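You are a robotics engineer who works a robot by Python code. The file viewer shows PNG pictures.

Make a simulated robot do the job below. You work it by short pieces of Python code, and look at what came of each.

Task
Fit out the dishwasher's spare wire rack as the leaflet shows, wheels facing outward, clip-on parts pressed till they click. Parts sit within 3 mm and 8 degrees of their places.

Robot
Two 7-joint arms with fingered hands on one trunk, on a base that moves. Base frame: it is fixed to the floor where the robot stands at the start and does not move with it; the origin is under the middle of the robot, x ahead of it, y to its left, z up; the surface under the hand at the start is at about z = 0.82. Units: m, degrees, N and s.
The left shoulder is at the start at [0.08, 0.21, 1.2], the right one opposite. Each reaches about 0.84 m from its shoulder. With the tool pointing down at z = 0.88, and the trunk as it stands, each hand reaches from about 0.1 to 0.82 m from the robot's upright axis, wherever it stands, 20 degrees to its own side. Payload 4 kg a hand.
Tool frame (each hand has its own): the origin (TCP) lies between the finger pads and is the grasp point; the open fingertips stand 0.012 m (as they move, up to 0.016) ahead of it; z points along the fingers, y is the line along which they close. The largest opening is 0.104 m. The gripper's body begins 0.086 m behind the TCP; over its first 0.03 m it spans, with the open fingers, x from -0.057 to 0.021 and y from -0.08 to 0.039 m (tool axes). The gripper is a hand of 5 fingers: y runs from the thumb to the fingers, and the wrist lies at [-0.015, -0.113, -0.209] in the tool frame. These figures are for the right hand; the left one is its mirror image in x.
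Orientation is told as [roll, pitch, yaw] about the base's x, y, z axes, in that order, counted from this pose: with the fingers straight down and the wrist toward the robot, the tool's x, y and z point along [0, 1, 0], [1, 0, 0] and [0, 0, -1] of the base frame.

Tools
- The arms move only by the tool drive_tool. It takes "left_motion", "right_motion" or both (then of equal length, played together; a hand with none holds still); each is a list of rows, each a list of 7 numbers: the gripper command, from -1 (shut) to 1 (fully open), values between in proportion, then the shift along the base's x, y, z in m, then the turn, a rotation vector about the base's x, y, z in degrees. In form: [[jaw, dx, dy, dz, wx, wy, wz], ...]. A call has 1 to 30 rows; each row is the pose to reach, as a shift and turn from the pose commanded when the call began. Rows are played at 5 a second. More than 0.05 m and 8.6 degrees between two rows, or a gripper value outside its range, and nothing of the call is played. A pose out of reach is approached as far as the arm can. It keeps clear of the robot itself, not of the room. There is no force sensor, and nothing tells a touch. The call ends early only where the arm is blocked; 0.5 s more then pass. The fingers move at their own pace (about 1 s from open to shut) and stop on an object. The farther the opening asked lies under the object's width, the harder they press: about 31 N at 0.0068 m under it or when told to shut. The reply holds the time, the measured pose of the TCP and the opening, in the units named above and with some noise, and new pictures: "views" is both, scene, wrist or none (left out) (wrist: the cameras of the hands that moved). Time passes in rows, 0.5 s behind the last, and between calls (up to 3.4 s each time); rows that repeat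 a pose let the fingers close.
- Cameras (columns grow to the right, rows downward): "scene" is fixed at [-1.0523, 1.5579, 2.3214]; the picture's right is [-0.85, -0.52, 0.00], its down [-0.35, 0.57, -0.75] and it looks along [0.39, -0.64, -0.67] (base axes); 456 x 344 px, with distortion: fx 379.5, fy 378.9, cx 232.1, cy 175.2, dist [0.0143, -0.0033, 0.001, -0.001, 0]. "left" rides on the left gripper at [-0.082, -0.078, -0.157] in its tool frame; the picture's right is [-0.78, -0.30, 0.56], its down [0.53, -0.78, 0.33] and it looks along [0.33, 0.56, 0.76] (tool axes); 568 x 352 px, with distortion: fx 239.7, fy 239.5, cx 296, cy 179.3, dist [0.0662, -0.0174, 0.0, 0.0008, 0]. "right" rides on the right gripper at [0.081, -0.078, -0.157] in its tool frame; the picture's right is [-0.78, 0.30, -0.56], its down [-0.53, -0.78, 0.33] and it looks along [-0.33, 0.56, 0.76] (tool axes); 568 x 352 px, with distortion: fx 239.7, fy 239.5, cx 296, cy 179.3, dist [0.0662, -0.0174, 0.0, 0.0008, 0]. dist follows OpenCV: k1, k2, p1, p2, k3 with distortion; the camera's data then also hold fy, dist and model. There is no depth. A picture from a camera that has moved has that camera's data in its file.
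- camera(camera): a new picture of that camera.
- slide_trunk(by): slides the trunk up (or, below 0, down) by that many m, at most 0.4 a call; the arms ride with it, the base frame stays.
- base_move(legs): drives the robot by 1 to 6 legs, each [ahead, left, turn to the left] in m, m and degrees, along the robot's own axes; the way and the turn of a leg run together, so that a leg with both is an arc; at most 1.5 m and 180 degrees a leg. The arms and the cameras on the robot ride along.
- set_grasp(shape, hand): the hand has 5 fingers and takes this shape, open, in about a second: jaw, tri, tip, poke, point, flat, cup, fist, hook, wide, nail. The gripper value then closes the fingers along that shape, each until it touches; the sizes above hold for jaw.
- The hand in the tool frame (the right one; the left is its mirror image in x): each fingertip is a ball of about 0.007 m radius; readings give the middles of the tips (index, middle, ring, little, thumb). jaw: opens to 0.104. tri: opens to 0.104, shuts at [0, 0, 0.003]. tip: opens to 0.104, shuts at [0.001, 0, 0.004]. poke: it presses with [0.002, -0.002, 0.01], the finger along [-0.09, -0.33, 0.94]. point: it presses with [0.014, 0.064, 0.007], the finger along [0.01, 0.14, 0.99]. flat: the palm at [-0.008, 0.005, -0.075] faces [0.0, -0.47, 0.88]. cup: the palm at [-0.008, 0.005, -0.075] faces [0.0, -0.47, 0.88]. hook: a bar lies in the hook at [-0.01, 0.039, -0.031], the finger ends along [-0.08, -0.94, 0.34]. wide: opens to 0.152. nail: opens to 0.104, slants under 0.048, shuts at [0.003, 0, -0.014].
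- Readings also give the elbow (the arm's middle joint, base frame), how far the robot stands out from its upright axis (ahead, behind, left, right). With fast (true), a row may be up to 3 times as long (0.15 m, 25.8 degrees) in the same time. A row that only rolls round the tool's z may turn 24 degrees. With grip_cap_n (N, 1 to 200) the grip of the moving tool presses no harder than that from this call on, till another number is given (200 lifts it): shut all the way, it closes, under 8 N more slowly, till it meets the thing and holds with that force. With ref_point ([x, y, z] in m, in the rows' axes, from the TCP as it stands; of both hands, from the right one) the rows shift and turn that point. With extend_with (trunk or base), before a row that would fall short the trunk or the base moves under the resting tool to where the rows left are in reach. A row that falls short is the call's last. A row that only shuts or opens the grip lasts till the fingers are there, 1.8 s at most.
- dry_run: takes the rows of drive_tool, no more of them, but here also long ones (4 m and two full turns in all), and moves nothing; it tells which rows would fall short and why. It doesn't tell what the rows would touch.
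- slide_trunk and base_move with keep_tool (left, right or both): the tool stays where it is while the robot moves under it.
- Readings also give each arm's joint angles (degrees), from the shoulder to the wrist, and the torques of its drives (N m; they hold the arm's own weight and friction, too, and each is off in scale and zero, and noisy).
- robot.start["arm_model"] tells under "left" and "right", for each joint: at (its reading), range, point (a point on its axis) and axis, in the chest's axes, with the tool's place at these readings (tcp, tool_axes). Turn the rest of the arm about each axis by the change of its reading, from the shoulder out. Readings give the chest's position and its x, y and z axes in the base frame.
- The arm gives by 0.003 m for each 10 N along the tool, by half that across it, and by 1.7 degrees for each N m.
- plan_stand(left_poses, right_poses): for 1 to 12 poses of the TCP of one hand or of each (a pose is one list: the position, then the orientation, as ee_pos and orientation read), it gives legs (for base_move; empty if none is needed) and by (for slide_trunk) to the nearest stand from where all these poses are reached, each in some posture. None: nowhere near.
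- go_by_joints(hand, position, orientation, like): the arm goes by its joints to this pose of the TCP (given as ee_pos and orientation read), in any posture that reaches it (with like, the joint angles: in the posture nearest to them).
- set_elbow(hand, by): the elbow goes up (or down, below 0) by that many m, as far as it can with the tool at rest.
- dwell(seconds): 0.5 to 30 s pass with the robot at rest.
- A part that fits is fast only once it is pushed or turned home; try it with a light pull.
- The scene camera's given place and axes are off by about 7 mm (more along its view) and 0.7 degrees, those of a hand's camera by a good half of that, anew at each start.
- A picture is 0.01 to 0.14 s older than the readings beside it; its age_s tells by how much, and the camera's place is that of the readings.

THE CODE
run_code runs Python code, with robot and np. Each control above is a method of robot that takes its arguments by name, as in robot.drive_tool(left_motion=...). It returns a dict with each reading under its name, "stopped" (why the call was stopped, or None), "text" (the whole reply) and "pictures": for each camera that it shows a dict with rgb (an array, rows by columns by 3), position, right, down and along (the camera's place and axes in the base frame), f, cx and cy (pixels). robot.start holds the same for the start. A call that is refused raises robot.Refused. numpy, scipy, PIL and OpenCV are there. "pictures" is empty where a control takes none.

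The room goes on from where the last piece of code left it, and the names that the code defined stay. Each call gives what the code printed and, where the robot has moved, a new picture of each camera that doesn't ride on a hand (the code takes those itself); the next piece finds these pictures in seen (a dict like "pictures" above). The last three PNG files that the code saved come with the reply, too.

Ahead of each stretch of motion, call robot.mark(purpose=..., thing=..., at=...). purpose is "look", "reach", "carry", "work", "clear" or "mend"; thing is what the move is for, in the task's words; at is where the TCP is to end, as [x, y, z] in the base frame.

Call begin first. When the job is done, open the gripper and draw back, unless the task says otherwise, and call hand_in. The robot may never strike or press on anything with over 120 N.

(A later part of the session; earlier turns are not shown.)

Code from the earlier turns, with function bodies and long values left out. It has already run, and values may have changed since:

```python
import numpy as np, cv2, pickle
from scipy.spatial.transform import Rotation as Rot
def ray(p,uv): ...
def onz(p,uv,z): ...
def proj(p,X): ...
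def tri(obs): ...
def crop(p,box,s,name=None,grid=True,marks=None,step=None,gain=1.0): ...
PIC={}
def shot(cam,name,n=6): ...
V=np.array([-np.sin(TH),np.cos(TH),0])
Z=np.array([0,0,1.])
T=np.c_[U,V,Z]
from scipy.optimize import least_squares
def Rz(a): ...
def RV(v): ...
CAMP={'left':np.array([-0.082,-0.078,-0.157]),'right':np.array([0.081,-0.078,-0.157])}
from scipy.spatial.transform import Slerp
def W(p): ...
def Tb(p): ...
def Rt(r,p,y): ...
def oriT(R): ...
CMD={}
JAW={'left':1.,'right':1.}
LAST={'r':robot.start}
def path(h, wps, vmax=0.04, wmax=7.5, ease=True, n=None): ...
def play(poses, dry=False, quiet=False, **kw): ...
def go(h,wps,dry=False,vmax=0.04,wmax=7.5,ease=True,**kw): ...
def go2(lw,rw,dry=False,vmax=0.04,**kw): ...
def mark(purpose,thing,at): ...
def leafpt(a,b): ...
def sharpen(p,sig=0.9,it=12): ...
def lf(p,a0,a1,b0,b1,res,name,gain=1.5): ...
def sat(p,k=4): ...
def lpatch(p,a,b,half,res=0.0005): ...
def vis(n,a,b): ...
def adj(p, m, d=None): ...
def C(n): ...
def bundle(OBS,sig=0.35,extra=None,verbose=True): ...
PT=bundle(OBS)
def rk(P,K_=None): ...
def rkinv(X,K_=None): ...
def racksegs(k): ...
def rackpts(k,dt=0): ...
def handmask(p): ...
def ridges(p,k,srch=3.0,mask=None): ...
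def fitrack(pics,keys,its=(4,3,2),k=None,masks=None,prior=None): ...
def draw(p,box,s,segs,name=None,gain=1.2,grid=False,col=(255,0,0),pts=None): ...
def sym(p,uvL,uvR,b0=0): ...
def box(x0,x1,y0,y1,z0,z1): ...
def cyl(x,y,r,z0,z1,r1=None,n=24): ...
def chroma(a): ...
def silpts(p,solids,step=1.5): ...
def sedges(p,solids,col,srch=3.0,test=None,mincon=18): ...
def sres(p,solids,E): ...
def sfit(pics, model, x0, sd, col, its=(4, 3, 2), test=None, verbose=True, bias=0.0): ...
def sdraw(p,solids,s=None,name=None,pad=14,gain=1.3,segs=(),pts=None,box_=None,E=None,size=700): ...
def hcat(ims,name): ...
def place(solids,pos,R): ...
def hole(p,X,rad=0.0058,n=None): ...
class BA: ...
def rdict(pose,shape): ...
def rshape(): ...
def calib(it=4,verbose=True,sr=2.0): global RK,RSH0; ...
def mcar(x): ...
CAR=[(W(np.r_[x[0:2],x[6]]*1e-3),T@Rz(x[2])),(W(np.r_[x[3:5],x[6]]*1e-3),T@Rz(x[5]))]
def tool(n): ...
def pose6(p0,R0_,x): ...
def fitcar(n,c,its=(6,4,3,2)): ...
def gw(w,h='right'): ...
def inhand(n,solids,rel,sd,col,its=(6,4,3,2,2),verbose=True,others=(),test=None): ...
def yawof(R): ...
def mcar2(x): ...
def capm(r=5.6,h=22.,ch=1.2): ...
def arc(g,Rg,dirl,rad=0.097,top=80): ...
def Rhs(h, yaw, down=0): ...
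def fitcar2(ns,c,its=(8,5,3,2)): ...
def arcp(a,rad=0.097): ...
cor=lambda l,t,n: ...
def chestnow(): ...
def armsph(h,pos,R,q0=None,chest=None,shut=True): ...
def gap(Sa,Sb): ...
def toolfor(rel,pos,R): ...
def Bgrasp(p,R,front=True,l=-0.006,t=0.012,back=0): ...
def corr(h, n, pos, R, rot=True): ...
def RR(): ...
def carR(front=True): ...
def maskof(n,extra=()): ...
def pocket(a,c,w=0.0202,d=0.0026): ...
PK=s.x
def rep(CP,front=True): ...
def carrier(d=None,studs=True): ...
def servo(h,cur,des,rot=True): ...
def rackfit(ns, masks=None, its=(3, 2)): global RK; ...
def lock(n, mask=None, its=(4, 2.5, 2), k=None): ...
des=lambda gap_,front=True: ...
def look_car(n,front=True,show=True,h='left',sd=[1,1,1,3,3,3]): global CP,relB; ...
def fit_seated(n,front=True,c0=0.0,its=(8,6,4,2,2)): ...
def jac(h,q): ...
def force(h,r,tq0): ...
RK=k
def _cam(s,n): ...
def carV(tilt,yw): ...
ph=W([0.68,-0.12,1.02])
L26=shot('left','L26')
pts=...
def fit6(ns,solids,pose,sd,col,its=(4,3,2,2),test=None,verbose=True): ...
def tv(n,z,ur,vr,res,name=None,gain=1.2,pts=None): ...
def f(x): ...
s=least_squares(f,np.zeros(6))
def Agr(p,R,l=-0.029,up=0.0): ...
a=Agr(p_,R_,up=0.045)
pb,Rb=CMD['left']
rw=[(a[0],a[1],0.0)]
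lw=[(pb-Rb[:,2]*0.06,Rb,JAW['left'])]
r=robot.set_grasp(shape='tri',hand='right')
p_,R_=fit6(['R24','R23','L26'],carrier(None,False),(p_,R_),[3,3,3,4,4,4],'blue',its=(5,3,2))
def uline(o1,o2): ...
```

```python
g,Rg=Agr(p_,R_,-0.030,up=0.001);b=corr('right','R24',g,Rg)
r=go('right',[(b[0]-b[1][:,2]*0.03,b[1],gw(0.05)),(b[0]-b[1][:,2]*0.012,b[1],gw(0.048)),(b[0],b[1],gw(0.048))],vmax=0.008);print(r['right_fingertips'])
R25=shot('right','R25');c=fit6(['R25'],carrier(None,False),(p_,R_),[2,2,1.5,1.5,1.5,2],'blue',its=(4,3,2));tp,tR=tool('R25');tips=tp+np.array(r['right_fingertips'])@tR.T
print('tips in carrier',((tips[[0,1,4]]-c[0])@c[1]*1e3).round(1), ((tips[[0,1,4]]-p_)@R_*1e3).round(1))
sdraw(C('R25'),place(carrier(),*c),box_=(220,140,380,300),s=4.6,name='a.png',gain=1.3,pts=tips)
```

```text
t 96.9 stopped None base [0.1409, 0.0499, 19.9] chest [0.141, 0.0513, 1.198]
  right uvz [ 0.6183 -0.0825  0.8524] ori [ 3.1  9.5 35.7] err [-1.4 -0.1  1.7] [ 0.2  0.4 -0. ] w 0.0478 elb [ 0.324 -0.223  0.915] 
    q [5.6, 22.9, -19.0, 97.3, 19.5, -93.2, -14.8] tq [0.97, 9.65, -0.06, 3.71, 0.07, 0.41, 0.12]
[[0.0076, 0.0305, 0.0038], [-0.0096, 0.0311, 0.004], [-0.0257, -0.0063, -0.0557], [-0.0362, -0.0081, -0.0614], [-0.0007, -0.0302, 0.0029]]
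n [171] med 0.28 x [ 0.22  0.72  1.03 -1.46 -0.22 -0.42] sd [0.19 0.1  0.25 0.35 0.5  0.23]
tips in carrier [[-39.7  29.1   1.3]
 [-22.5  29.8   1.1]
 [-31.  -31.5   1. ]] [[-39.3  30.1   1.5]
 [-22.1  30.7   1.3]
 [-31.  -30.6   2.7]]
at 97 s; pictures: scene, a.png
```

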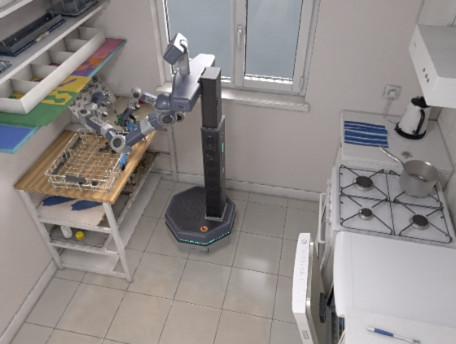

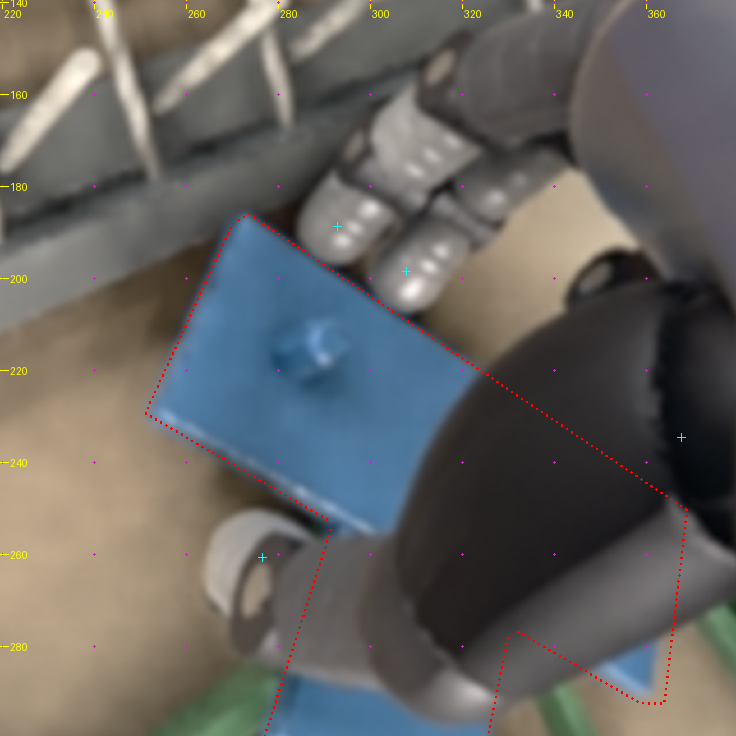

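```python
p,R=CMD['right'];p=p+R[:,2]*0.0023+R[:,1]*0.0005
r=play({'right':[(p,R,gw(0.048)),(p,R,gw(0.028)),(p,R,gw(0.028)),(p,R,gw(0.028)),(p,R,gw(0.028))]},grip_cap_n=12);print(r['right_fingertips'])
R26=shot('right','R26');tp,tR=tool('R26')
REL=inhand('R26',carrier(None,False),(tR.T@(c[0]-tp),tR.T@c[1]),[2,2,2,4,4,4],'blue',its=(6,4,2,2));print('tips in carrier',((np.array(r['right_fingertips'])[[0,1,4]]-REL[0])@REL[1]*1e3).round(1))
a=sdraw(C('R26'),place(carrier(),*LAST['pose']),box_=(220,140,380,300),s=4,gain=1.3)
mark('carry','wheel carrier',ph)
r=play({'right':[(p+Z*d,R,gw(0.028)) for d in (0.005,0.012,0.022)]});print(r['right_fingertips'])
R27=shot('right','R27');REL=inhand('R27',carrier(None,False),REL,[2,2,2,4,4,4],'blue',its=(6,4,2,2));print('tips in carrier',((np.array(r['right_fingertips'])[[0,1,4]]-REL[0])@REL[1]*1e3).round(1),REL[1].round(2))
hcat([a,sdraw(C('R27'),place(carrier(),*LAST['pose']),box_=(220,140,380,300),s=4,gain=1.3)],'a.png')
```

```text
t 98.6 stopped None base [0.1409, 0.0499, 19.9] chest [0.141, 0.0513, 1.198]
  right uvz [ 0.62   -0.0814  0.8507] ori [ 3.1  9.5 35.7] err [0.2 0.8 2.4] [ 0.2  0.4 -0. ] w 0.0349 elb [ 0.324 -0.223  0.915] 
    q [5.6, 22.8, -19.0, 96.9, 19.4, -92.6, -15.0] tq [0.57, 10.48, -0.11, 3.83, 0.23, 0.32, 0.21]
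[[0.008, 0.0237, 0.0038], [-0.0081, 0.0253, 0.0034], [-0.0246, -0.0075, -0.0622], [-0.036, -0.0089, -0.0682], [-0.0003, -0.0258, 0.0025]]
n [167] med 0.2 x [-2.22 -1.46  0.15 -1.02  3.21  2.35] sd [0.16 0.1  0.22 0.3  0.21 0.16]
tips in carrier [[-37.8  26.1  -2.4]
 [-21.7  27.1  -1.2]
 [-31.2 -23.7  -2.7]]
t 99.6 stopped None base [0.1409, 0.0499, 19.9] chest [0.141, 0.0513, 1.198]
  right uvz [ 0.6191 -0.0822  0.8709] ori [ 3.1  9.4 35.7] err [-0.7  0.1  0.6] [ 0.3  0.3 -0. ] w 0.0349 elb [ 0.336 -0.222  0.915] 
    q [5.2, 25.2, -18.7, 98.6, 20.2, -96.4, -13.6] tq [0.26, 11.02, 0.55, 3.57, 0.25, 0.28, 0.21]
[[0.008, 0.0237, 0.0038], [-0.0081, 0.0253, 0.0034], [-0.0248, -0.0044, -0.0656], [-0.0365, -0.0067, -0.0708], [0.0015, -0.0254, 0.0035]]
n [164] med 0.2 x [-0.34 -0.46 -1.12  0.45  2.15 -0.36] sd [0.18 0.1  0.22 0.3  0.23 0.17]
tips in carrier [[-37.6  26.3  -2.9]
 [-21.6  27.4  -1.1]
 [-32.3 -22.9  -3.7]] [[-1.    0.03 -0.09]
 [ 0.02  1.    0.03]
 [ 0.09  0.03 -1.  ]]
at 100 s; pictures: scene, a.png
```

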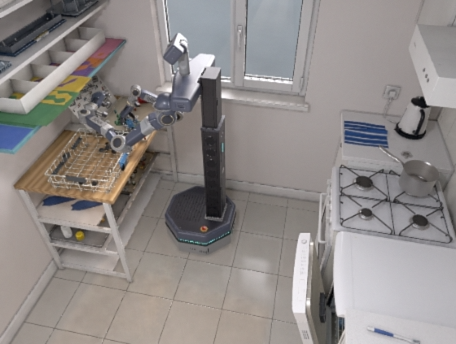

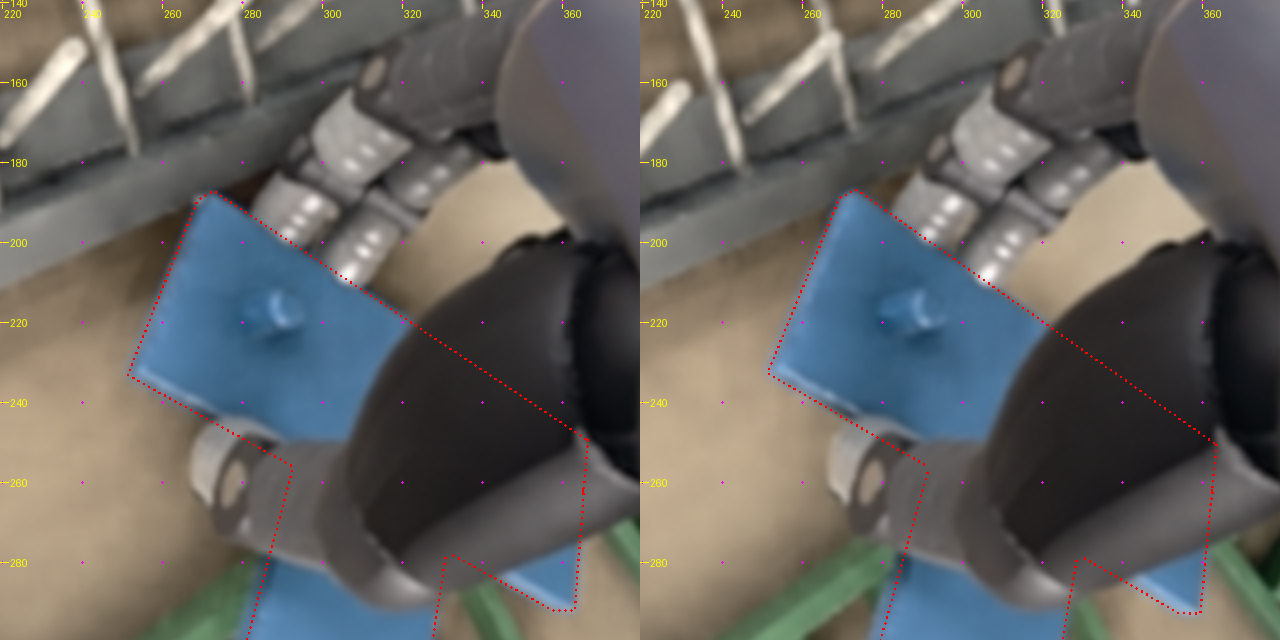

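```python
Rh=carV(35,-10);ph=W([0.61,-0.11,1.01])
a=toolfor(REL,ph,Rh);b=Bgrasp(ph,Rh,False,0.022,0.016,back=0.035)
qa,ea,Pa,Sa=armsph('right',*a);qb,eb,Pb,Sb=armsph('left',*b);print(qa.round(),ea,Tb(Pa[3]).round(2),qb.round(),eb,Tb(Pb[3]).round(2),gap(Sa[:5],Sb[:5]))
pa,Ra=CMD['right'];jA=JAW['right']
rw=[(pa+Z*0.06-V*0.02,Ra,jA),(a[0],a[1],jA)];lw=[(b[0]-b[1][:,2]*0.05,b[1],gw(0.02,'left')),(b[0],b[1],gw(0.02,'left'))]
go2(lw,rw,dry=True,vmax=0.025)
r=go2(lw,rw,vmax=0.025);print(r['right_fingertips'])
R28=shot('right','R28');L28=shot('left','L28')
REL=inhand('R28',carrier(None,False),REL,[2,2,2,4,4,5],'blue',its=(6,4,3,2),others=['L28']);p_,R_=LAST['pose']
hcat([sdraw(C('R28'),place(carrier(),p_,R_),pad=60,size=700,gain=1.3),sdraw(C('L28'),place(carrier(),p_,R_),pad=70,size=700,gain=1.2)],'a.png')
```

```text
[  18.   23.    2.  104.   79. -103.  -58.] 0.0033196803224888162 [ 0.32 -0.24  0.91] [ 21.  55. -60.  63. 136. -71. -84.] 0.0004588606918124679 [0.44 0.32 1.02] (np.float64(0.089), 4, 4)
every row is in reach
left fingertips at the last pose, as now bent (base frame): [[0.621, 0.131, 1.053], [0.638, 0.134, 1.053], [0.653, 0.139, 1.056], [0.668, 0.15, 1.064], [0.624, 0.152, 1.024]]
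right fingertips at the last pose, as now bent (base frame): [[0.571, 0.117, 1.023], [0.586, 0.12, 1.025], [0.608, 0.056, 1.064], [0.62, 0.053, 1.068], [0.583, 0.078, 0.995]]
t 103.0 stopped None base [0.1409, 0.0499, 19.9] chest [0.1404, 0.0514, 1.1992]
  left uvz [ 0.638  -0.0726  1.0423] ori [   0.3  -55.3 -100.4] err [-1.   0.1  3. ] [-0.3 -0.1 -0.2] w 0.0212 elb [0.441 0.316 1.018] 
    q [21.3, 54.6, -59.1, 64.1, 134.8, -70.5, -83.5] tq [-1.73, 14.49, 4.3, 3.19, 1.23, -0.07, 0.07]
  right uvz [ 0.5803 -0.1021  1.0128] ori [ -3.5 -37.1  78. ] err [0.1 1.2 0.9] [0.3 0.3 0. ] w 0.0336 elb [ 0.321 -0.238  0.916] 
    q [18.8, 22.9, 0.9, 104.3, 79.5, -103.1, -57.7] tq [0.46, 9.24, -0.46, 3.17, 1.01, 0.53, 0.18]
[[0.0094, 0.0237, 0.0037], [-0.0084, 0.0238, 0.0035], [-0.0248, -0.0044, -0.0656], [-0.0365, -0.0067, -0.0708], [0.0004, -0.0263, 0.0032]]
n [180, 88] med 0.35 x [ 2.08  1.06 -2.66 -0.49 -2.82 -1.9 ] sd [0.11 0.1  0.08 0.2  0.14 0.16]
at 103 s; pictures: scene, a.png
```

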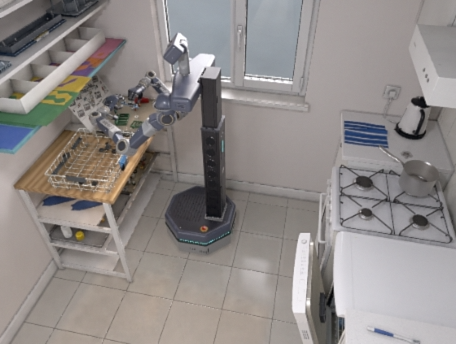

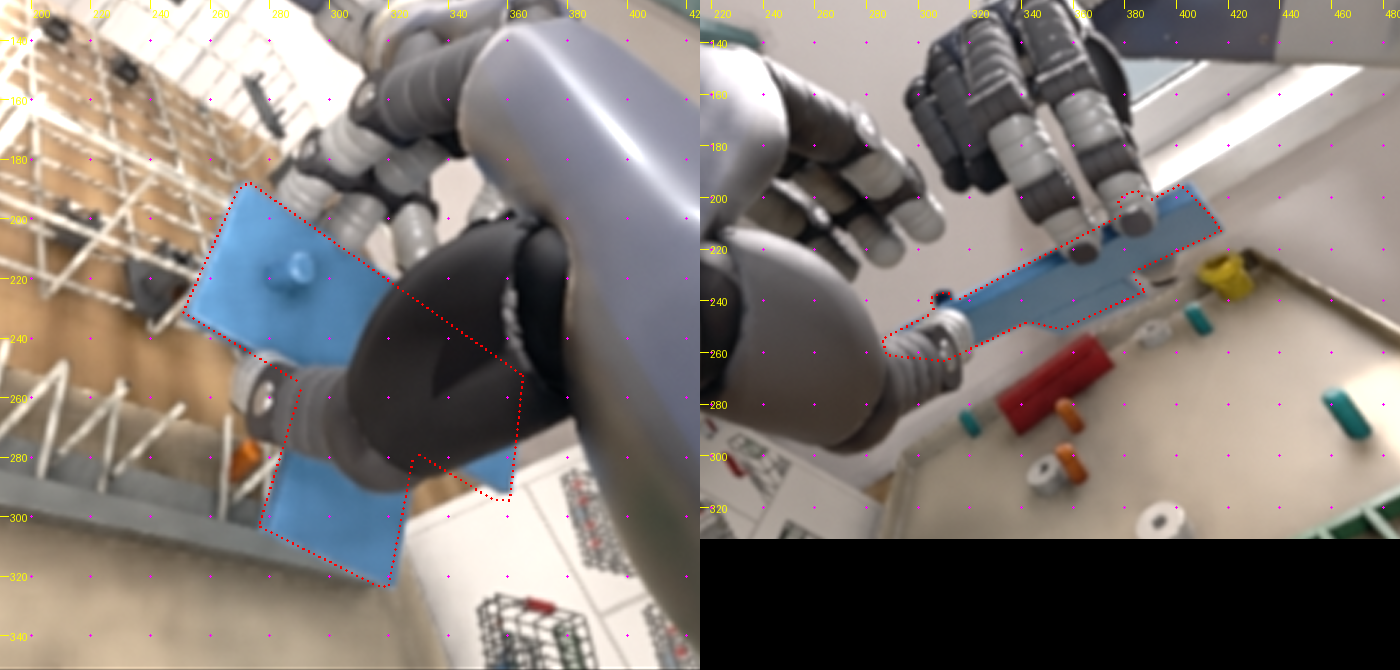

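```python
c=fit6(['L28'],carrier(None,False),(p_,R_),[2,2,2,1,1,1],'blue',its=(3,2,2))
b=corr('left','L28',*Bgrasp(*c,False,0.021,0.0155))
mark('reach','wheel carrier',b[0])
r=go('left',[(b[0],b[1],gw(0.02,'left'))],vmax=0.013,quiet=True)
L29=shot('left','L29');R29=shot('right','R29');tp,tR=tool('L29')
relB=inhand('L29',carrier(None,False),(tR.T@(c[0]-tp),tR.T@c[1]),[2,2,2,1,1,1],'blue',its=(4,2,2));print((relB[0]*1e3).round(1),relB[1].round(3))
a=sdraw(C('L29'),place(carrier(),*LAST['pose']),box_=(220,130,410,290),s=3.8,gain=1.2)
hcat([a,crop(R29,(240,130,400,290),3.8,gain=1.3)],'a.png')
```

```text
n [94] med 0.17 x [-1.13  2.08 -0.79 -0.01  0.68  2.11] sd [0.17 1.38 0.43 0.32 0.2  0.44]
n [151] med 0.21 x [-1.4  -2.47  1.3   1.1   0.05 -0.45] sd [0.11 0.96 0.4  0.2  0.17 0.33]
[-20.7   1.3  19.3] [[ 1.     0.01  -0.003]
 [ 0.003  0.016  1.   ]
 [ 0.01  -1.     0.016]]
at 105 s; pictures: scene, a.png
```

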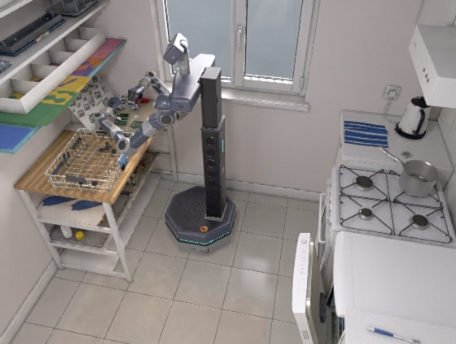

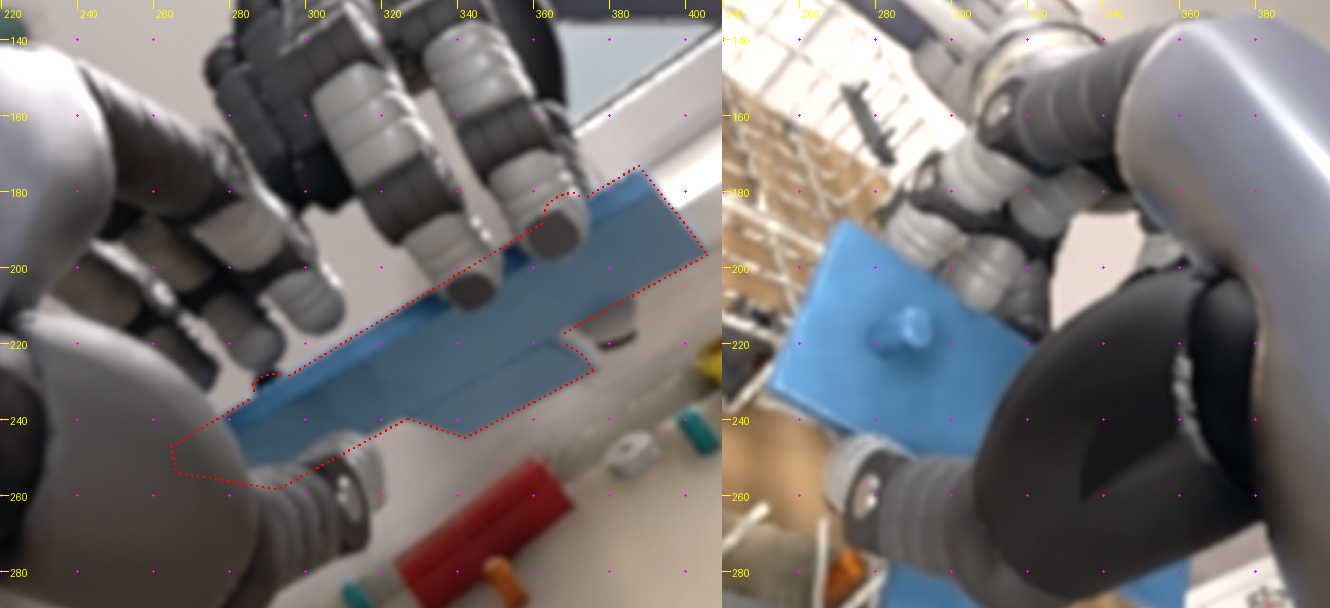

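```python
pb,Rb=CMD['left'];pb=pb+Rb@np.array([0,0.002,0.0035]);relB=(relB[0]-np.array([0,0.002,0.0035]),relB[1])
r=play({'left':[(pb,Rb,gw(0.02,'left')),(pb,Rb,gw(0.02,'left')),(pb,Rb,-1),(pb,Rb,-1)]},grip_cap_n=10);print(r['left_fingertips'])
L30=shot('left','L30');relB=inhand('L30',carrier(None,False),relB,[2,2,2,3,3,3],'blue',its=(6,4,2,2));print((relB[0]*1e3).round(1),relB[1].round(3))
sdraw(C('L30'),place(carrier(),*LAST['pose']),box_=(220,130,410,290),s=3.8,gain=1.2,name='a.png')
```

```text
t 107.1 stopped None base [0.1409, 0.0499, 19.9] chest [0.1411, 0.0501, 1.1989]
  left uvz [ 0.632  -0.098   1.0194] ori [   2.8  -55.2 -103. ] err [-2.1  1.4  1.6] [-0.2 -0.2  0.4] w 0.0025 elb [0.443 0.301 1.013] 
    q [17.8, 53.4, -60.2, 62.1, 135.1, -68.6, -88.1] tq [-2.23, 14.5, 4.29, 3.74, 1.38, -0.1, 0.12]
[[-0.0053, 0.0053, 0.0038], [0.0109, 0.0052, 0.0032], [0.0285, 0.0044, 0.0005], [0.0438, 0.0032, -0.0112], [-0.0002, -0.0108, 0.0024]]
n [144] med 0.3 x [-0.11 -0.52 -1.16  0.44  3.43 -0.39] sd [0.13 1.03 0.47 0.23 0.23 0.38]
[-20.8  -1.9  16.2] [[ 0.998  0.017  0.057]
 [-0.057  0.024  0.998]
 [ 0.015 -1.     0.025]]
at 107 s; pictures: scene, a.png
```

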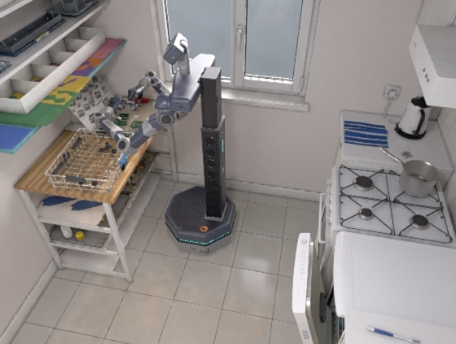

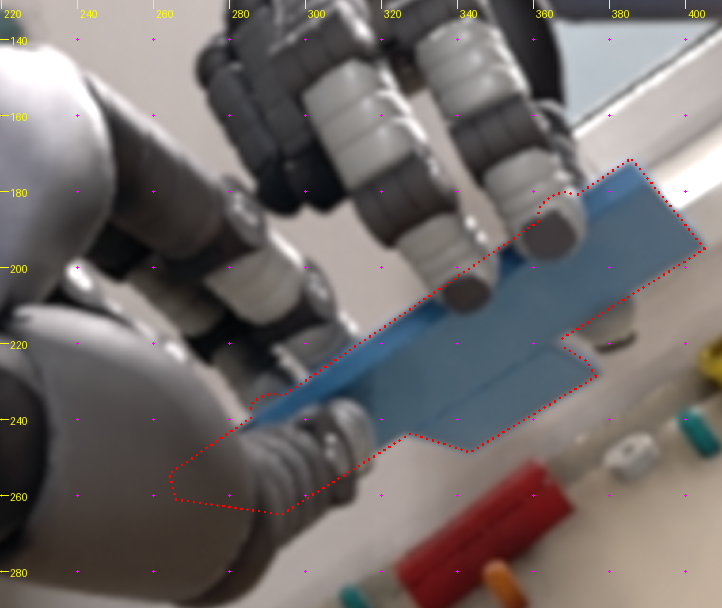

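```python
pa,Ra=CMD['right']
mark('clear','wheel carrier',pa-Ra[:,2]*0.05)
r=play({'right':[(pa,Ra,gw(0.048)),(pa,Ra,gw(0.048)),(pa-Ra[:,2]*0.012,Ra,gw(0.048)),(pa-Ra[:,2]*0.035+Ra[:,0]*0.015,Ra,gw(0.048)),(pa-Ra[:,2]*0.05+Ra[:,0]*0.03,Ra,gw(0.048))]})
L31=shot('left','L31');relB=inhand('L31',carrier(None,False),relB,[2,2,2,3,4,3],'blue',its=(6,4,2,2));print((relB[0]*1e3).round(1),relB[1].round(3))
X,e=tri([(C('R0'),(436,39.5)),(C('L26'),(274,120.5))]);print('shelf corner',Tb(X).round(3),e)
print('front lower edge from L0',[Tb(onz(C('L0'),uv,X[2])).round(3) for uv in [(192,0),(110,128),(28,250)]],'mat',[Tb(onz(C('L0'),uv,X[2]+0.022)).round(3) for uv in [(162,0),(64,160),(0,248)]])
tp,tR=tool('R12');wr=tp+tR@np.array([-0.015,-0.113,-0.209]);p=C('L5');d=wr-p['position'];d/=np.linalg.norm(d);e1=np.cross(d,Z);e1/=np.linalg.norm(e1);e2=np.cross(d,e1)
circ=lambda c,r_:[c+r_*(np.cos(a)*e1+np.sin(a)*e2) for a in np.linspace(0,2*np.pi,25)]
a=draw(p,(340,0,568,200),3.2,[circ(wr,0.045),circ(wr,0.055),circ(tp+tR@CAMP['right'],0.028)],gain=1.2)
hcat([a,crop(L26,(160,0,330,170),3.8,gain=1.4)],'a.png')
```

```text
t 109.4 stopped None base [0.1409, 0.0499, 19.9] chest [0.141, 0.0498, 1.1986]
  right uvz [ 0.5419 -0.1253  1.0497] ori [ -3.5 -37.   78.1] err [ 0.2 -0.7 -0.4] [0.2 0.4 0.1] w 0.0477 elb [ 0.325 -0.254  0.918] 
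    q [25.0, 24.9, 1.2, 112.1, 86.3, -109.2, -48.1] tq [0.81, 9.51, -0.74, 2.05, 0.94, 0.59, 0.22]
n [181] med 0.28 x [ 0.12 -1.09  1.19  3.37  4.31  1.12] sd [0.12 1.01 0.5  0.25 0.22 0.34]
[-20.7  -0.7  17.4] [[ 0.991  0.003  0.131]
 [-0.131  0.084  0.988]
 [-0.008 -0.996  0.084]]
shelf corner [ 0.761 -0.502  1.254] [[0.7, -1.5], [0.6, 0.2]]
front lower edge from L0 [array([0.741, 0.07 , 1.254]), array([0.73 , 0.204, 1.254]), array([0.715, 0.338, 1.254])] mat [array([0.707, 0.09 , 1.276]), array([0.683, 0.222, 1.276]), array([0.688, 0.312, 1.276])]
at 109 s; pictures: scene, a.png
```

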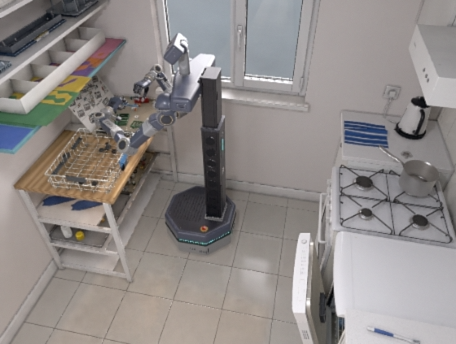

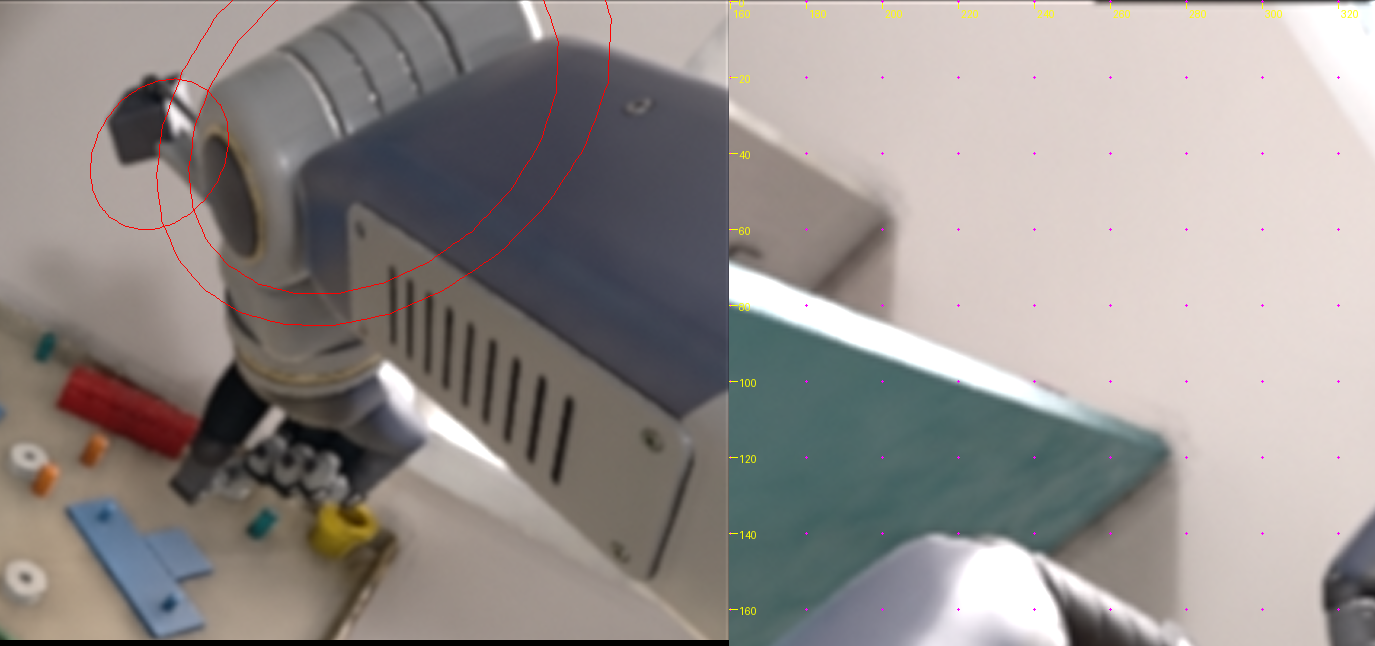

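```python
def tippose(a,b,c,tilt):
    R=RR()@RV([0,-tilt,0])@RR().T@carR(False);return toolfor(relB,rk([a,b,c])+R[:,1]*0.0544,R)
pb,Rb=CMD['left'];jB=-1
w1=tippose(0.10,-0.03,0.145,24);mid=(W([0.66,0.12,1.06]),Slerp([0,1],Rot.from_matrix([Rb,w1[1]]))(0.5).as_matrix())
lw=[(pb-Rb[:,2]*0.04,Rb,jB),(*mid,jB),(*w1,jB),(*tippose(0.192,0,0.128,13),jB),(*tippose(0.19,0,0.105,1),jB),(*tippose(0.187,0,0.084,0),jB)]
for w in lw: print(Tb(w[0]).round(3),oriT(w[1]),'wrist',Tb(w[0]+w[1]@np.array([0.015,-0.113,-0.209])).round(3))
PT['w2'][2]=0.834
rw=[(W([0.58,-0.20,1.0]),Rt(0,-15,35),gw(0.044)),(np.r_[PT['w2'][:2],0.90],Rt(0,0,0),gw(0.042))]
LL=path('left',lw[:3],0.03);sv=CMD['left'];CMD['left']=lw[2][:2];L2_=path('left',lw[3:],0.016,5);CMD['left']=sv
RRw=path('right',rw,0.03,n=len(LL));print(len(LL),len(L2_))
play({'left':LL+L2_,'right':RRw},dry=True)
mark('carry','wheel carrier',tippose(0.1855,0,0.06,0)[0])
r=play({'left':LL+L2_[:3],'right':RRw})
L32=shot('left','L32',8);tp,tR=tool('L32');CP=(tp+tR@relB[0],tR@relB[1])
lock('L32',maskof('L32',place(carrier(),*CP)),its=(6,4,2.5,2))
relB=inhand('L32',carrier(None,False),relB,[2,2,2,3,4,3],'blue',its=(6,4,2,2));CP=LAST['pose'];rep(CP,False)
draw(C('L32'),(200,40,568,352),2.8,list(rk(racksegs(RK))),'a.png',pts=np.concatenate(place(carrier(None,False),*CP)))
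```

```text
[ 0.64  -0.067  1.041] [   2.4  -55.1 -103.1] wrist [0.7   0.162 1.068]
[0.66 0.12 1.06] [ -5.  -41.4 -48.6] wrist [0.538 0.308 1.141]
[0.752 0.301 1.032] [  3.6 -28.6  -4.7] wrist [0.553 0.319 1.162]
[0.854 0.338 1.019] [  1.9 -17.7  -4. ] wrist [0.684 0.358 1.184]
[0.867 0.339 0.997] [ 0.3 -5.8 -3.7] wrist [0.735 0.361 1.194]
[0.866 0.339 0.976] [ 0.2 -4.8 -3.6] wrist [0.737 0.362 1.175]
16 12
every row is in reach
left fingertips at the last pose, as now bent (base frame): [[0.709, 0.604, 0.974], [0.703, 0.62, 0.975], [0.697, 0.636, 0.978], [0.691, 0.65, 0.99], [0.691, 0.605, 0.975]]
right fingertips at the last pose, as now bent (base frame): [[0.713, 0.014, 0.897], [0.719, -0.003, 0.897], [0.689, -0.031, 0.956], [0.691, -0.042, 0.963], [0.657, -0.015, 0.898]]
t 114.3 stopped None base [0.1409, 0.0499, 19.9] chest [0.1393, 0.0519, 1.1967]
  left uvz [0.7857 0.3141 1.0279] ori [  3.3 -25.   -4.4] err [-1.8  0.1  0.6] [ 0.3 -0.2  0.1] w 0.0025 elb [0.34  0.466 1.086] 
    q [61.5, 68.6, -73.7, 92.3, 41.3, -49.1, 26.1] tq [-1.88, 13.86, 5.84, 1.69, -0.59, 0.91, 0.07]
  right uvz [ 0.6464 -0.2334  0.8998] ori [0.2 0.1 0.1] err [ 0.5  0.8 -0.2] [0.2 0.1 0.1] w 0.0423 elb [ 0.306 -0.236  0.91 ] 
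    q [17.1, 20.1, -10.7, 108.4, 7.2, -91.1, -3.0] tq [1.15, 9.16, -0.18, 3.47, -0.02, 0.54, 0.18]
lock L32 213 med 0.13 [ 2.7 -0.3 -1. ] [-0.09  0.12  0.09]
n [182] med 0.3 x [-0.24  0.06  0.26  0.61  0.14 -0.04] sd [0.09 1.08 0.62 0.29 0.21 0.32]
tongue tip in rack [132.6 -17.9 139.1] rot err [  0.3 -19.6   0.4]
at 114 s; pictures: scene, a.png
```

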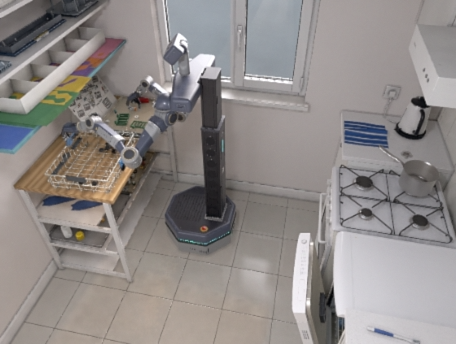

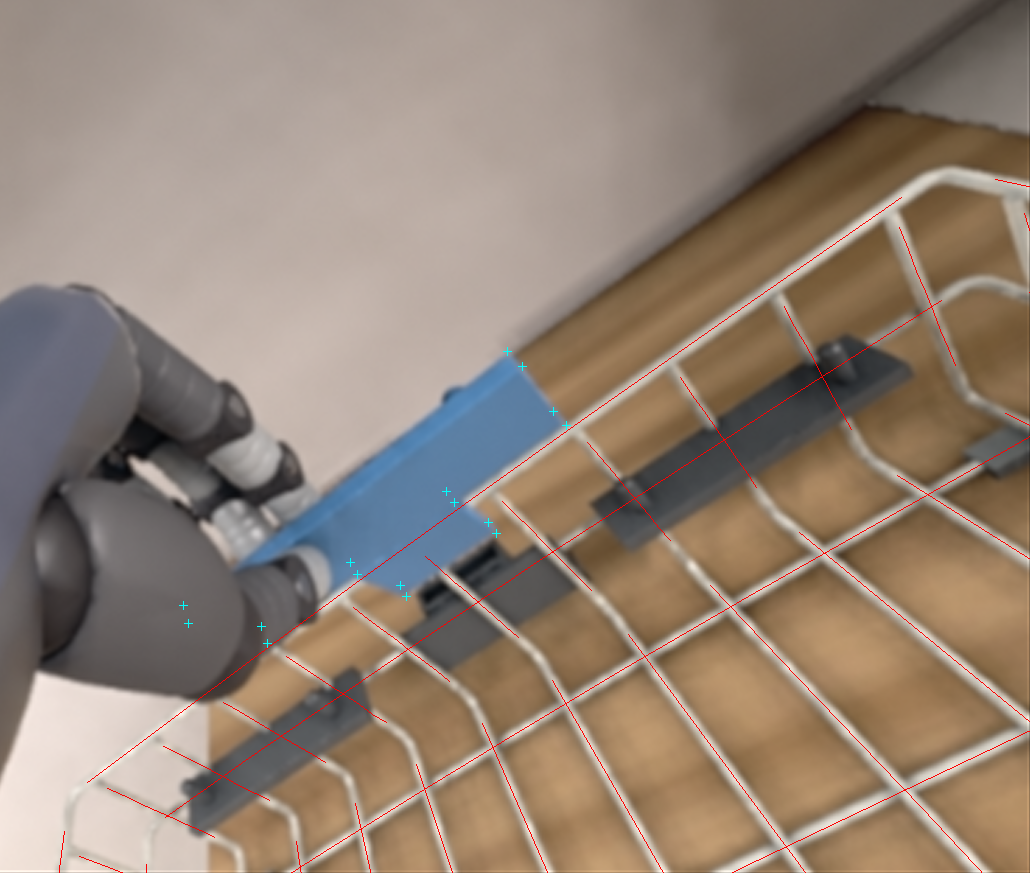

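```python
off=CMD['left'][0]-tool('L32')[0];print(Tb(off)*1e3)
r=play({'left':[(p+off,R,j) for p,R,j in L2_[3:]]})
def look_car(n,front=True,show=True,h='left',sd=[1,1,1,3,3,3],bx=(275,160,415,290)):
    global relB,CP
    shot(h,n,10);tp,tR=tool(n);CP=(tp+tR@relB[0],tR@relB[1]);s=1 if front else -1
    lock(n,maskof(n,place(carrier(),*CP)+[rk(box(-0.192*s,-0.172*s,-0.045,0.045,0.035,0.075))]),its=(5,3,2))
    relB=inhand(n,carrier(None,False),relB,sd,'blue',its=(4,3,2,2));CP=LAST['pose'];rep(CP,front);print('in hand',(relB[0]*1e3).round(1),relB[1].round(3).tolist())
    if show: sdraw(C(n),place(carrier(),*CP),box_=bx,s=6.5,segs=[pocket(PK[0]*s,PK[1],PK[2],PK[3])],name='a.png')
look_car('L33',False,sd=[0.5,0.5,0.5,1,1,1])
```

```text
[-0.33870331 -1.37764362 -0.51616007]
t 117.1 stopped None base [0.1409, 0.0499, 19.9] chest [0.1399, 0.0534, 1.1992]
  left uvz [0.864 0.338 0.978] ori [ 0.2 -5.  -3.7] err [-1.3  0.5  2.3] [ 0.  -0.2 -0.1] w 0.0025 elb [0.44  0.415 1.132] 
    q [39.5, 78.7, -70.6, 49.9, 65.8, -55.0, 4.0] tq [-2.2, 19.03, 4.77, 1.4, -0.01, 0.7, 0.02]
lock L33 147 med 0.11 [2.4 0.8 0.6] [-0.2   0.33  0.17]
n [149] med 0.17 x [ 0.21  0.25  0.03 -1.53  0.48  0.62] sd [0.11 0.43 0.25 0.22 0.2  0.29]
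tongue tip in rack [188.7   0.9  83.7] rot err [ 0.6 -0.6  0.9]
in hand [-20.6  -0.4  17.1] [[0.99, -0.01, 0.142], [-0.141, 0.07, 0.988], [-0.019, -0.998, 0.068]]
at 117 s; pictures: scene, a.png
```

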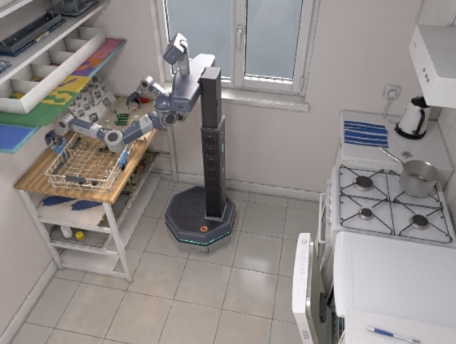

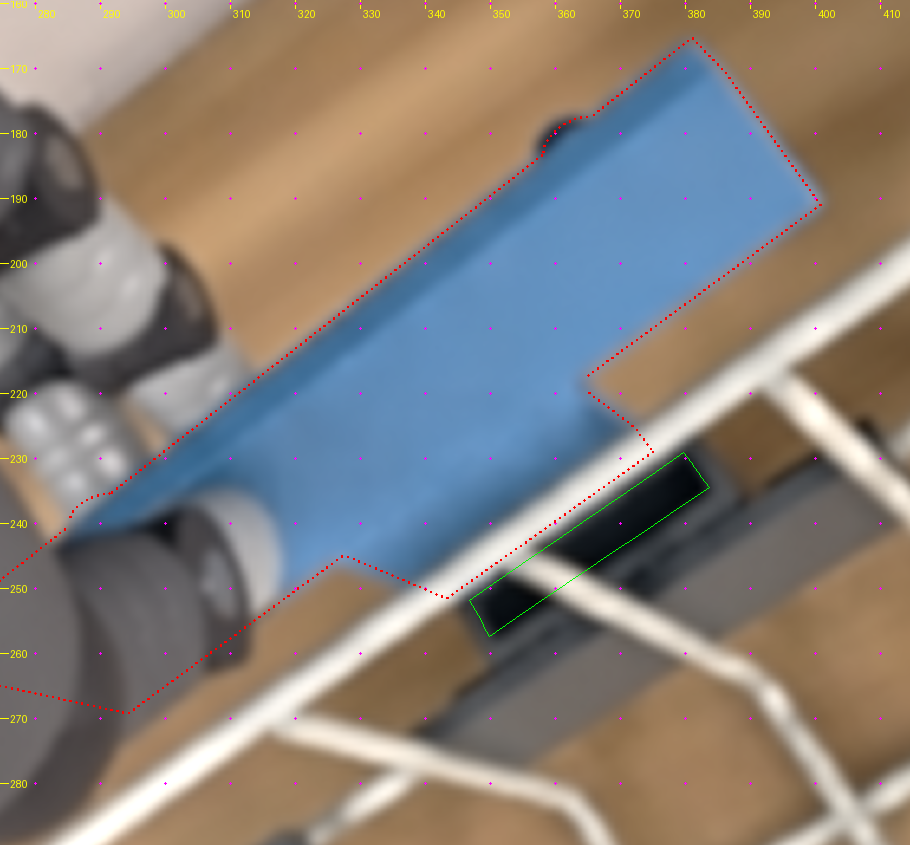

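```python
b=servo('left',CP,des(0.004,False));r=go('left',[(b[0],b[1],-1)],vmax=0.004,wmax=3,quiet=True)
look_car('L34',False,sd=[0.5,0.5,0.5,1,1,1])
```

```text
lock L34 152 med 0.1 [ 3.4  0.1 -0.6] [-0.2   0.37  0.06]
n [149] med 0.12 x [-0.17  0.1   0.05 -0.36 -0.53 -0.85] sd [0.1  0.43 0.24 0.22 0.2  0.29]
tongue tip in rack [185.9  -0.5  77.3] rot err [-0.9 -0.4 -0.7]
in hand [-20.8  -0.3  17. ] [[0.991, 0.004, 0.132], [-0.132, 0.061, 0.989], [-0.004, -0.998, 0.061]]
at 118 s; pictures: scene, a.png
```

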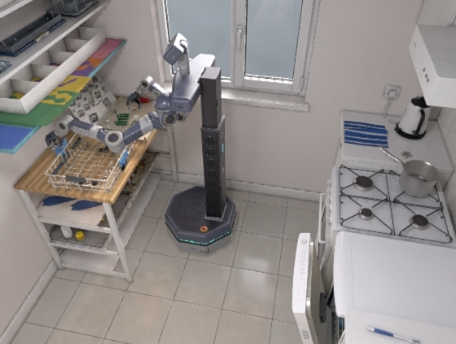

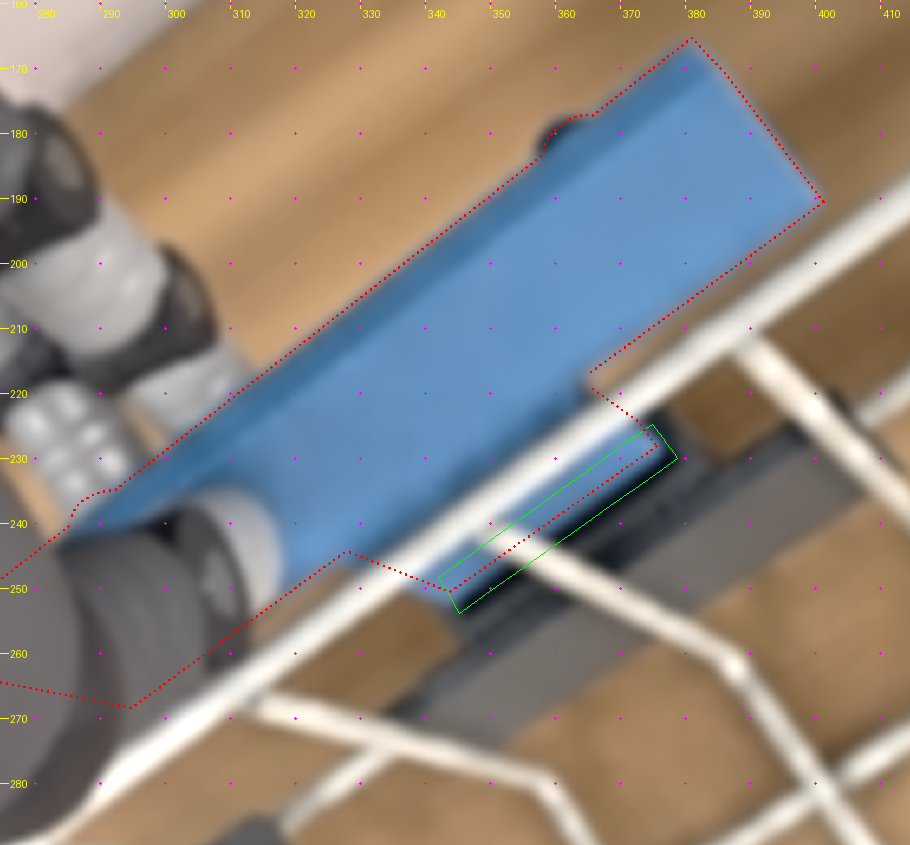

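```python
for c_ in (0.075,0.0773):
    P=np.array([rkinv(onz(C('L34'),uv,RK['z']+c_)) for uv in [(343.5,253),(375.7,229.8)]])*1e3;print(P.round(1),'mid',P.mean(0).round(1),'want a',-PK[0]*1e3-2.2)
crop(sharpen(L34:=PIC['L34'],0.8,8),(330,215,390,265),16,'a.png',gain=1.5)
```

```text
[[183.1  20.6  75. ]
 [183.3 -18.3  75. ]] mid [183.2   1.1  75. ] want a 183.3614071203551
[[182.2  19.9  77.3]
 [182.4 -18.6  77.3]] mid [182.3   0.7  77.3] want a 183.3614071203551
at 118 s; pictures: a.png
```

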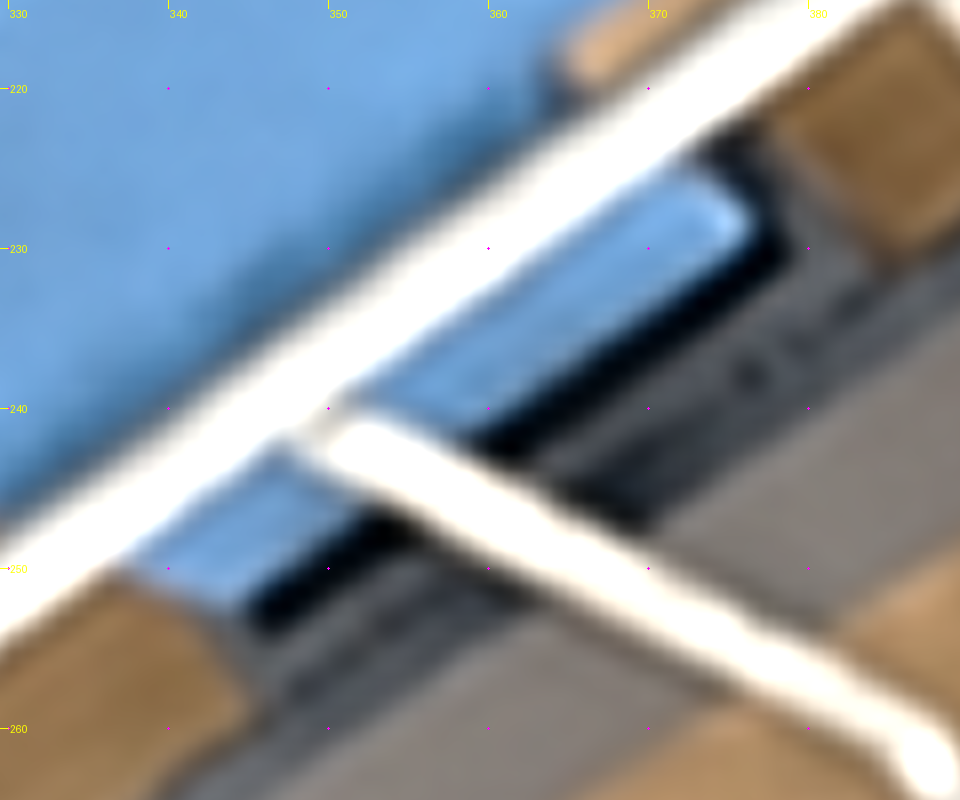

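```python
p,R=CMD['left'];p1=p+RR()@np.array([0.0002,-0.0007,0])
r=play({'left':[(p1-Z*d,R,-1) for d in (0.001,0.004,0.008,0.012)]});print(r['left_fingertips'])
look_car('L35',False,sd=[1,1,1,2,2,2])
```

```text
t 119.8 stopped None base [0.1409, 0.05, 19.9] chest [0.1395, 0.0527, 1.1971]
  left uvz [0.862  0.3371 0.9588] ori [-0.5 -4.6 -4.5] err [-1.4  0.5  2.5] [ 0.  -0.3 -0.1] w 0.0028 elb [0.437 0.413 1.127] 
    q [39.7, 77.4, -71.8, 49.2, 67.6, -53.3, 2.1] tq [-2.18, 16.8, 3.69, 1.73, 0.02, 0.44, 0.06]
[[-0.007, 0.0055, 0.0031], [0.0104, 0.0052, 0.0033], [0.0271, 0.002, -0.0002], [0.0432, 0.0018, -0.0118], [0.0001, -0.0107, 0.0019]]
lock L35 149 med 0.1 [ 3.1 -0.  -1.2] [-0.21  0.35  0.09]
n [145] med 0.13 x [-0.88  0.38  0.56 -1.71 -1.16 -2.84] sd [0.13 0.84 0.45 0.28 0.21 0.32]
tongue tip in rack [187.8  -5.3  66.3] rot err [-3.7 -2.1 -1.8]
in hand [-21.6   0.4  16.6] [[0.992, 0.05, 0.113], [-0.114, 0.026, 0.993], [0.046, -0.998, 0.031]]
at 120 s; pictures: scene, a.png
```

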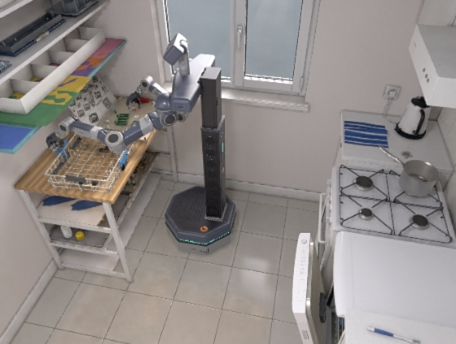

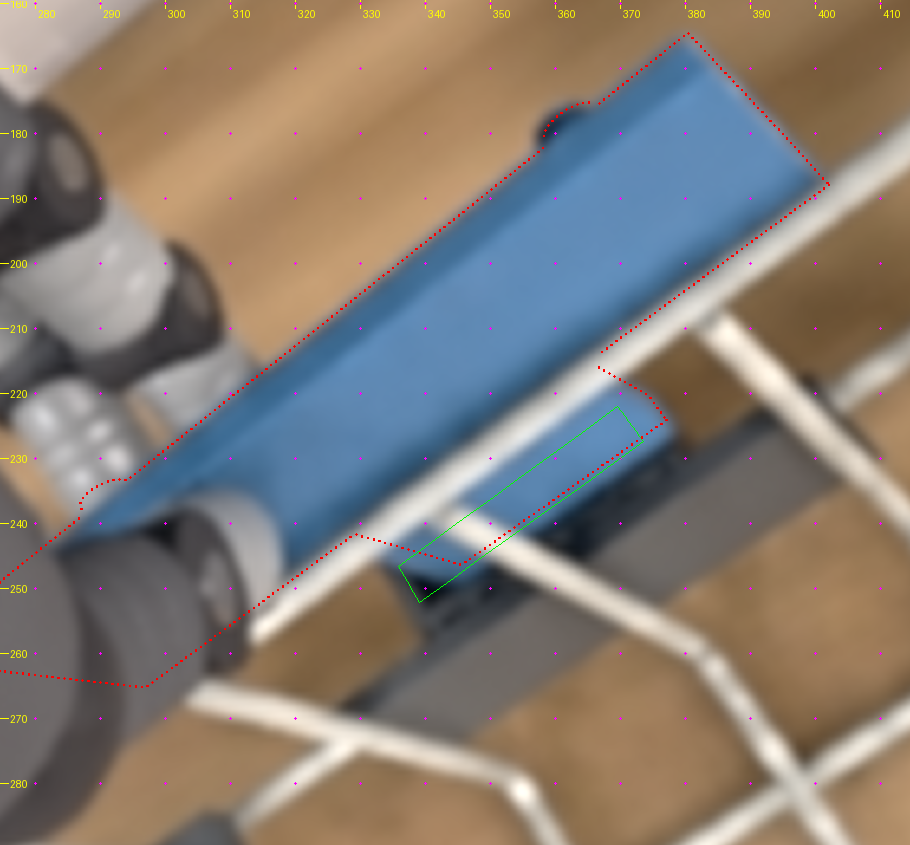

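```python
for c_ in (0.0715,0.0725,0.0735):
    P=np.array([rkinv(onz(C('L35'),uv,RK['z']+c_)) for uv in [(345,250),(378.7,226)]])*1e3;print(P.round(1),'mid',P.mean(0).round(1),np.linalg.norm(P[0]-P[1]).round(1))
print([ (rkinv(tool(n)[0])*1e3).round(1) for n in ['L33','L34','L35']])
crop(sharpen(PIC['L35'],0.8,8),(328,212,388,262),14,'a.png',gain=1.8)
```

```text
[[181.2  14.3  71.5]
 [181.2 -24.7  71.5]] mid [181.2  -5.2  71.5] 39.0
[[180.8  14.   72.5]
 [180.8 -24.8  72.5]] mid [180.8  -5.4  72.5] 38.8
[[180.4  13.7  73.5]
 [180.4 -24.9  73.5]] mid [180.4  -5.6  73.5] 38.6
[array([189.8,  20.8, 155.2]), array([187.7,  21.2, 148.5]), array([187.4,  20. , 136.9])]
at 120 s; pictures: a.png
```

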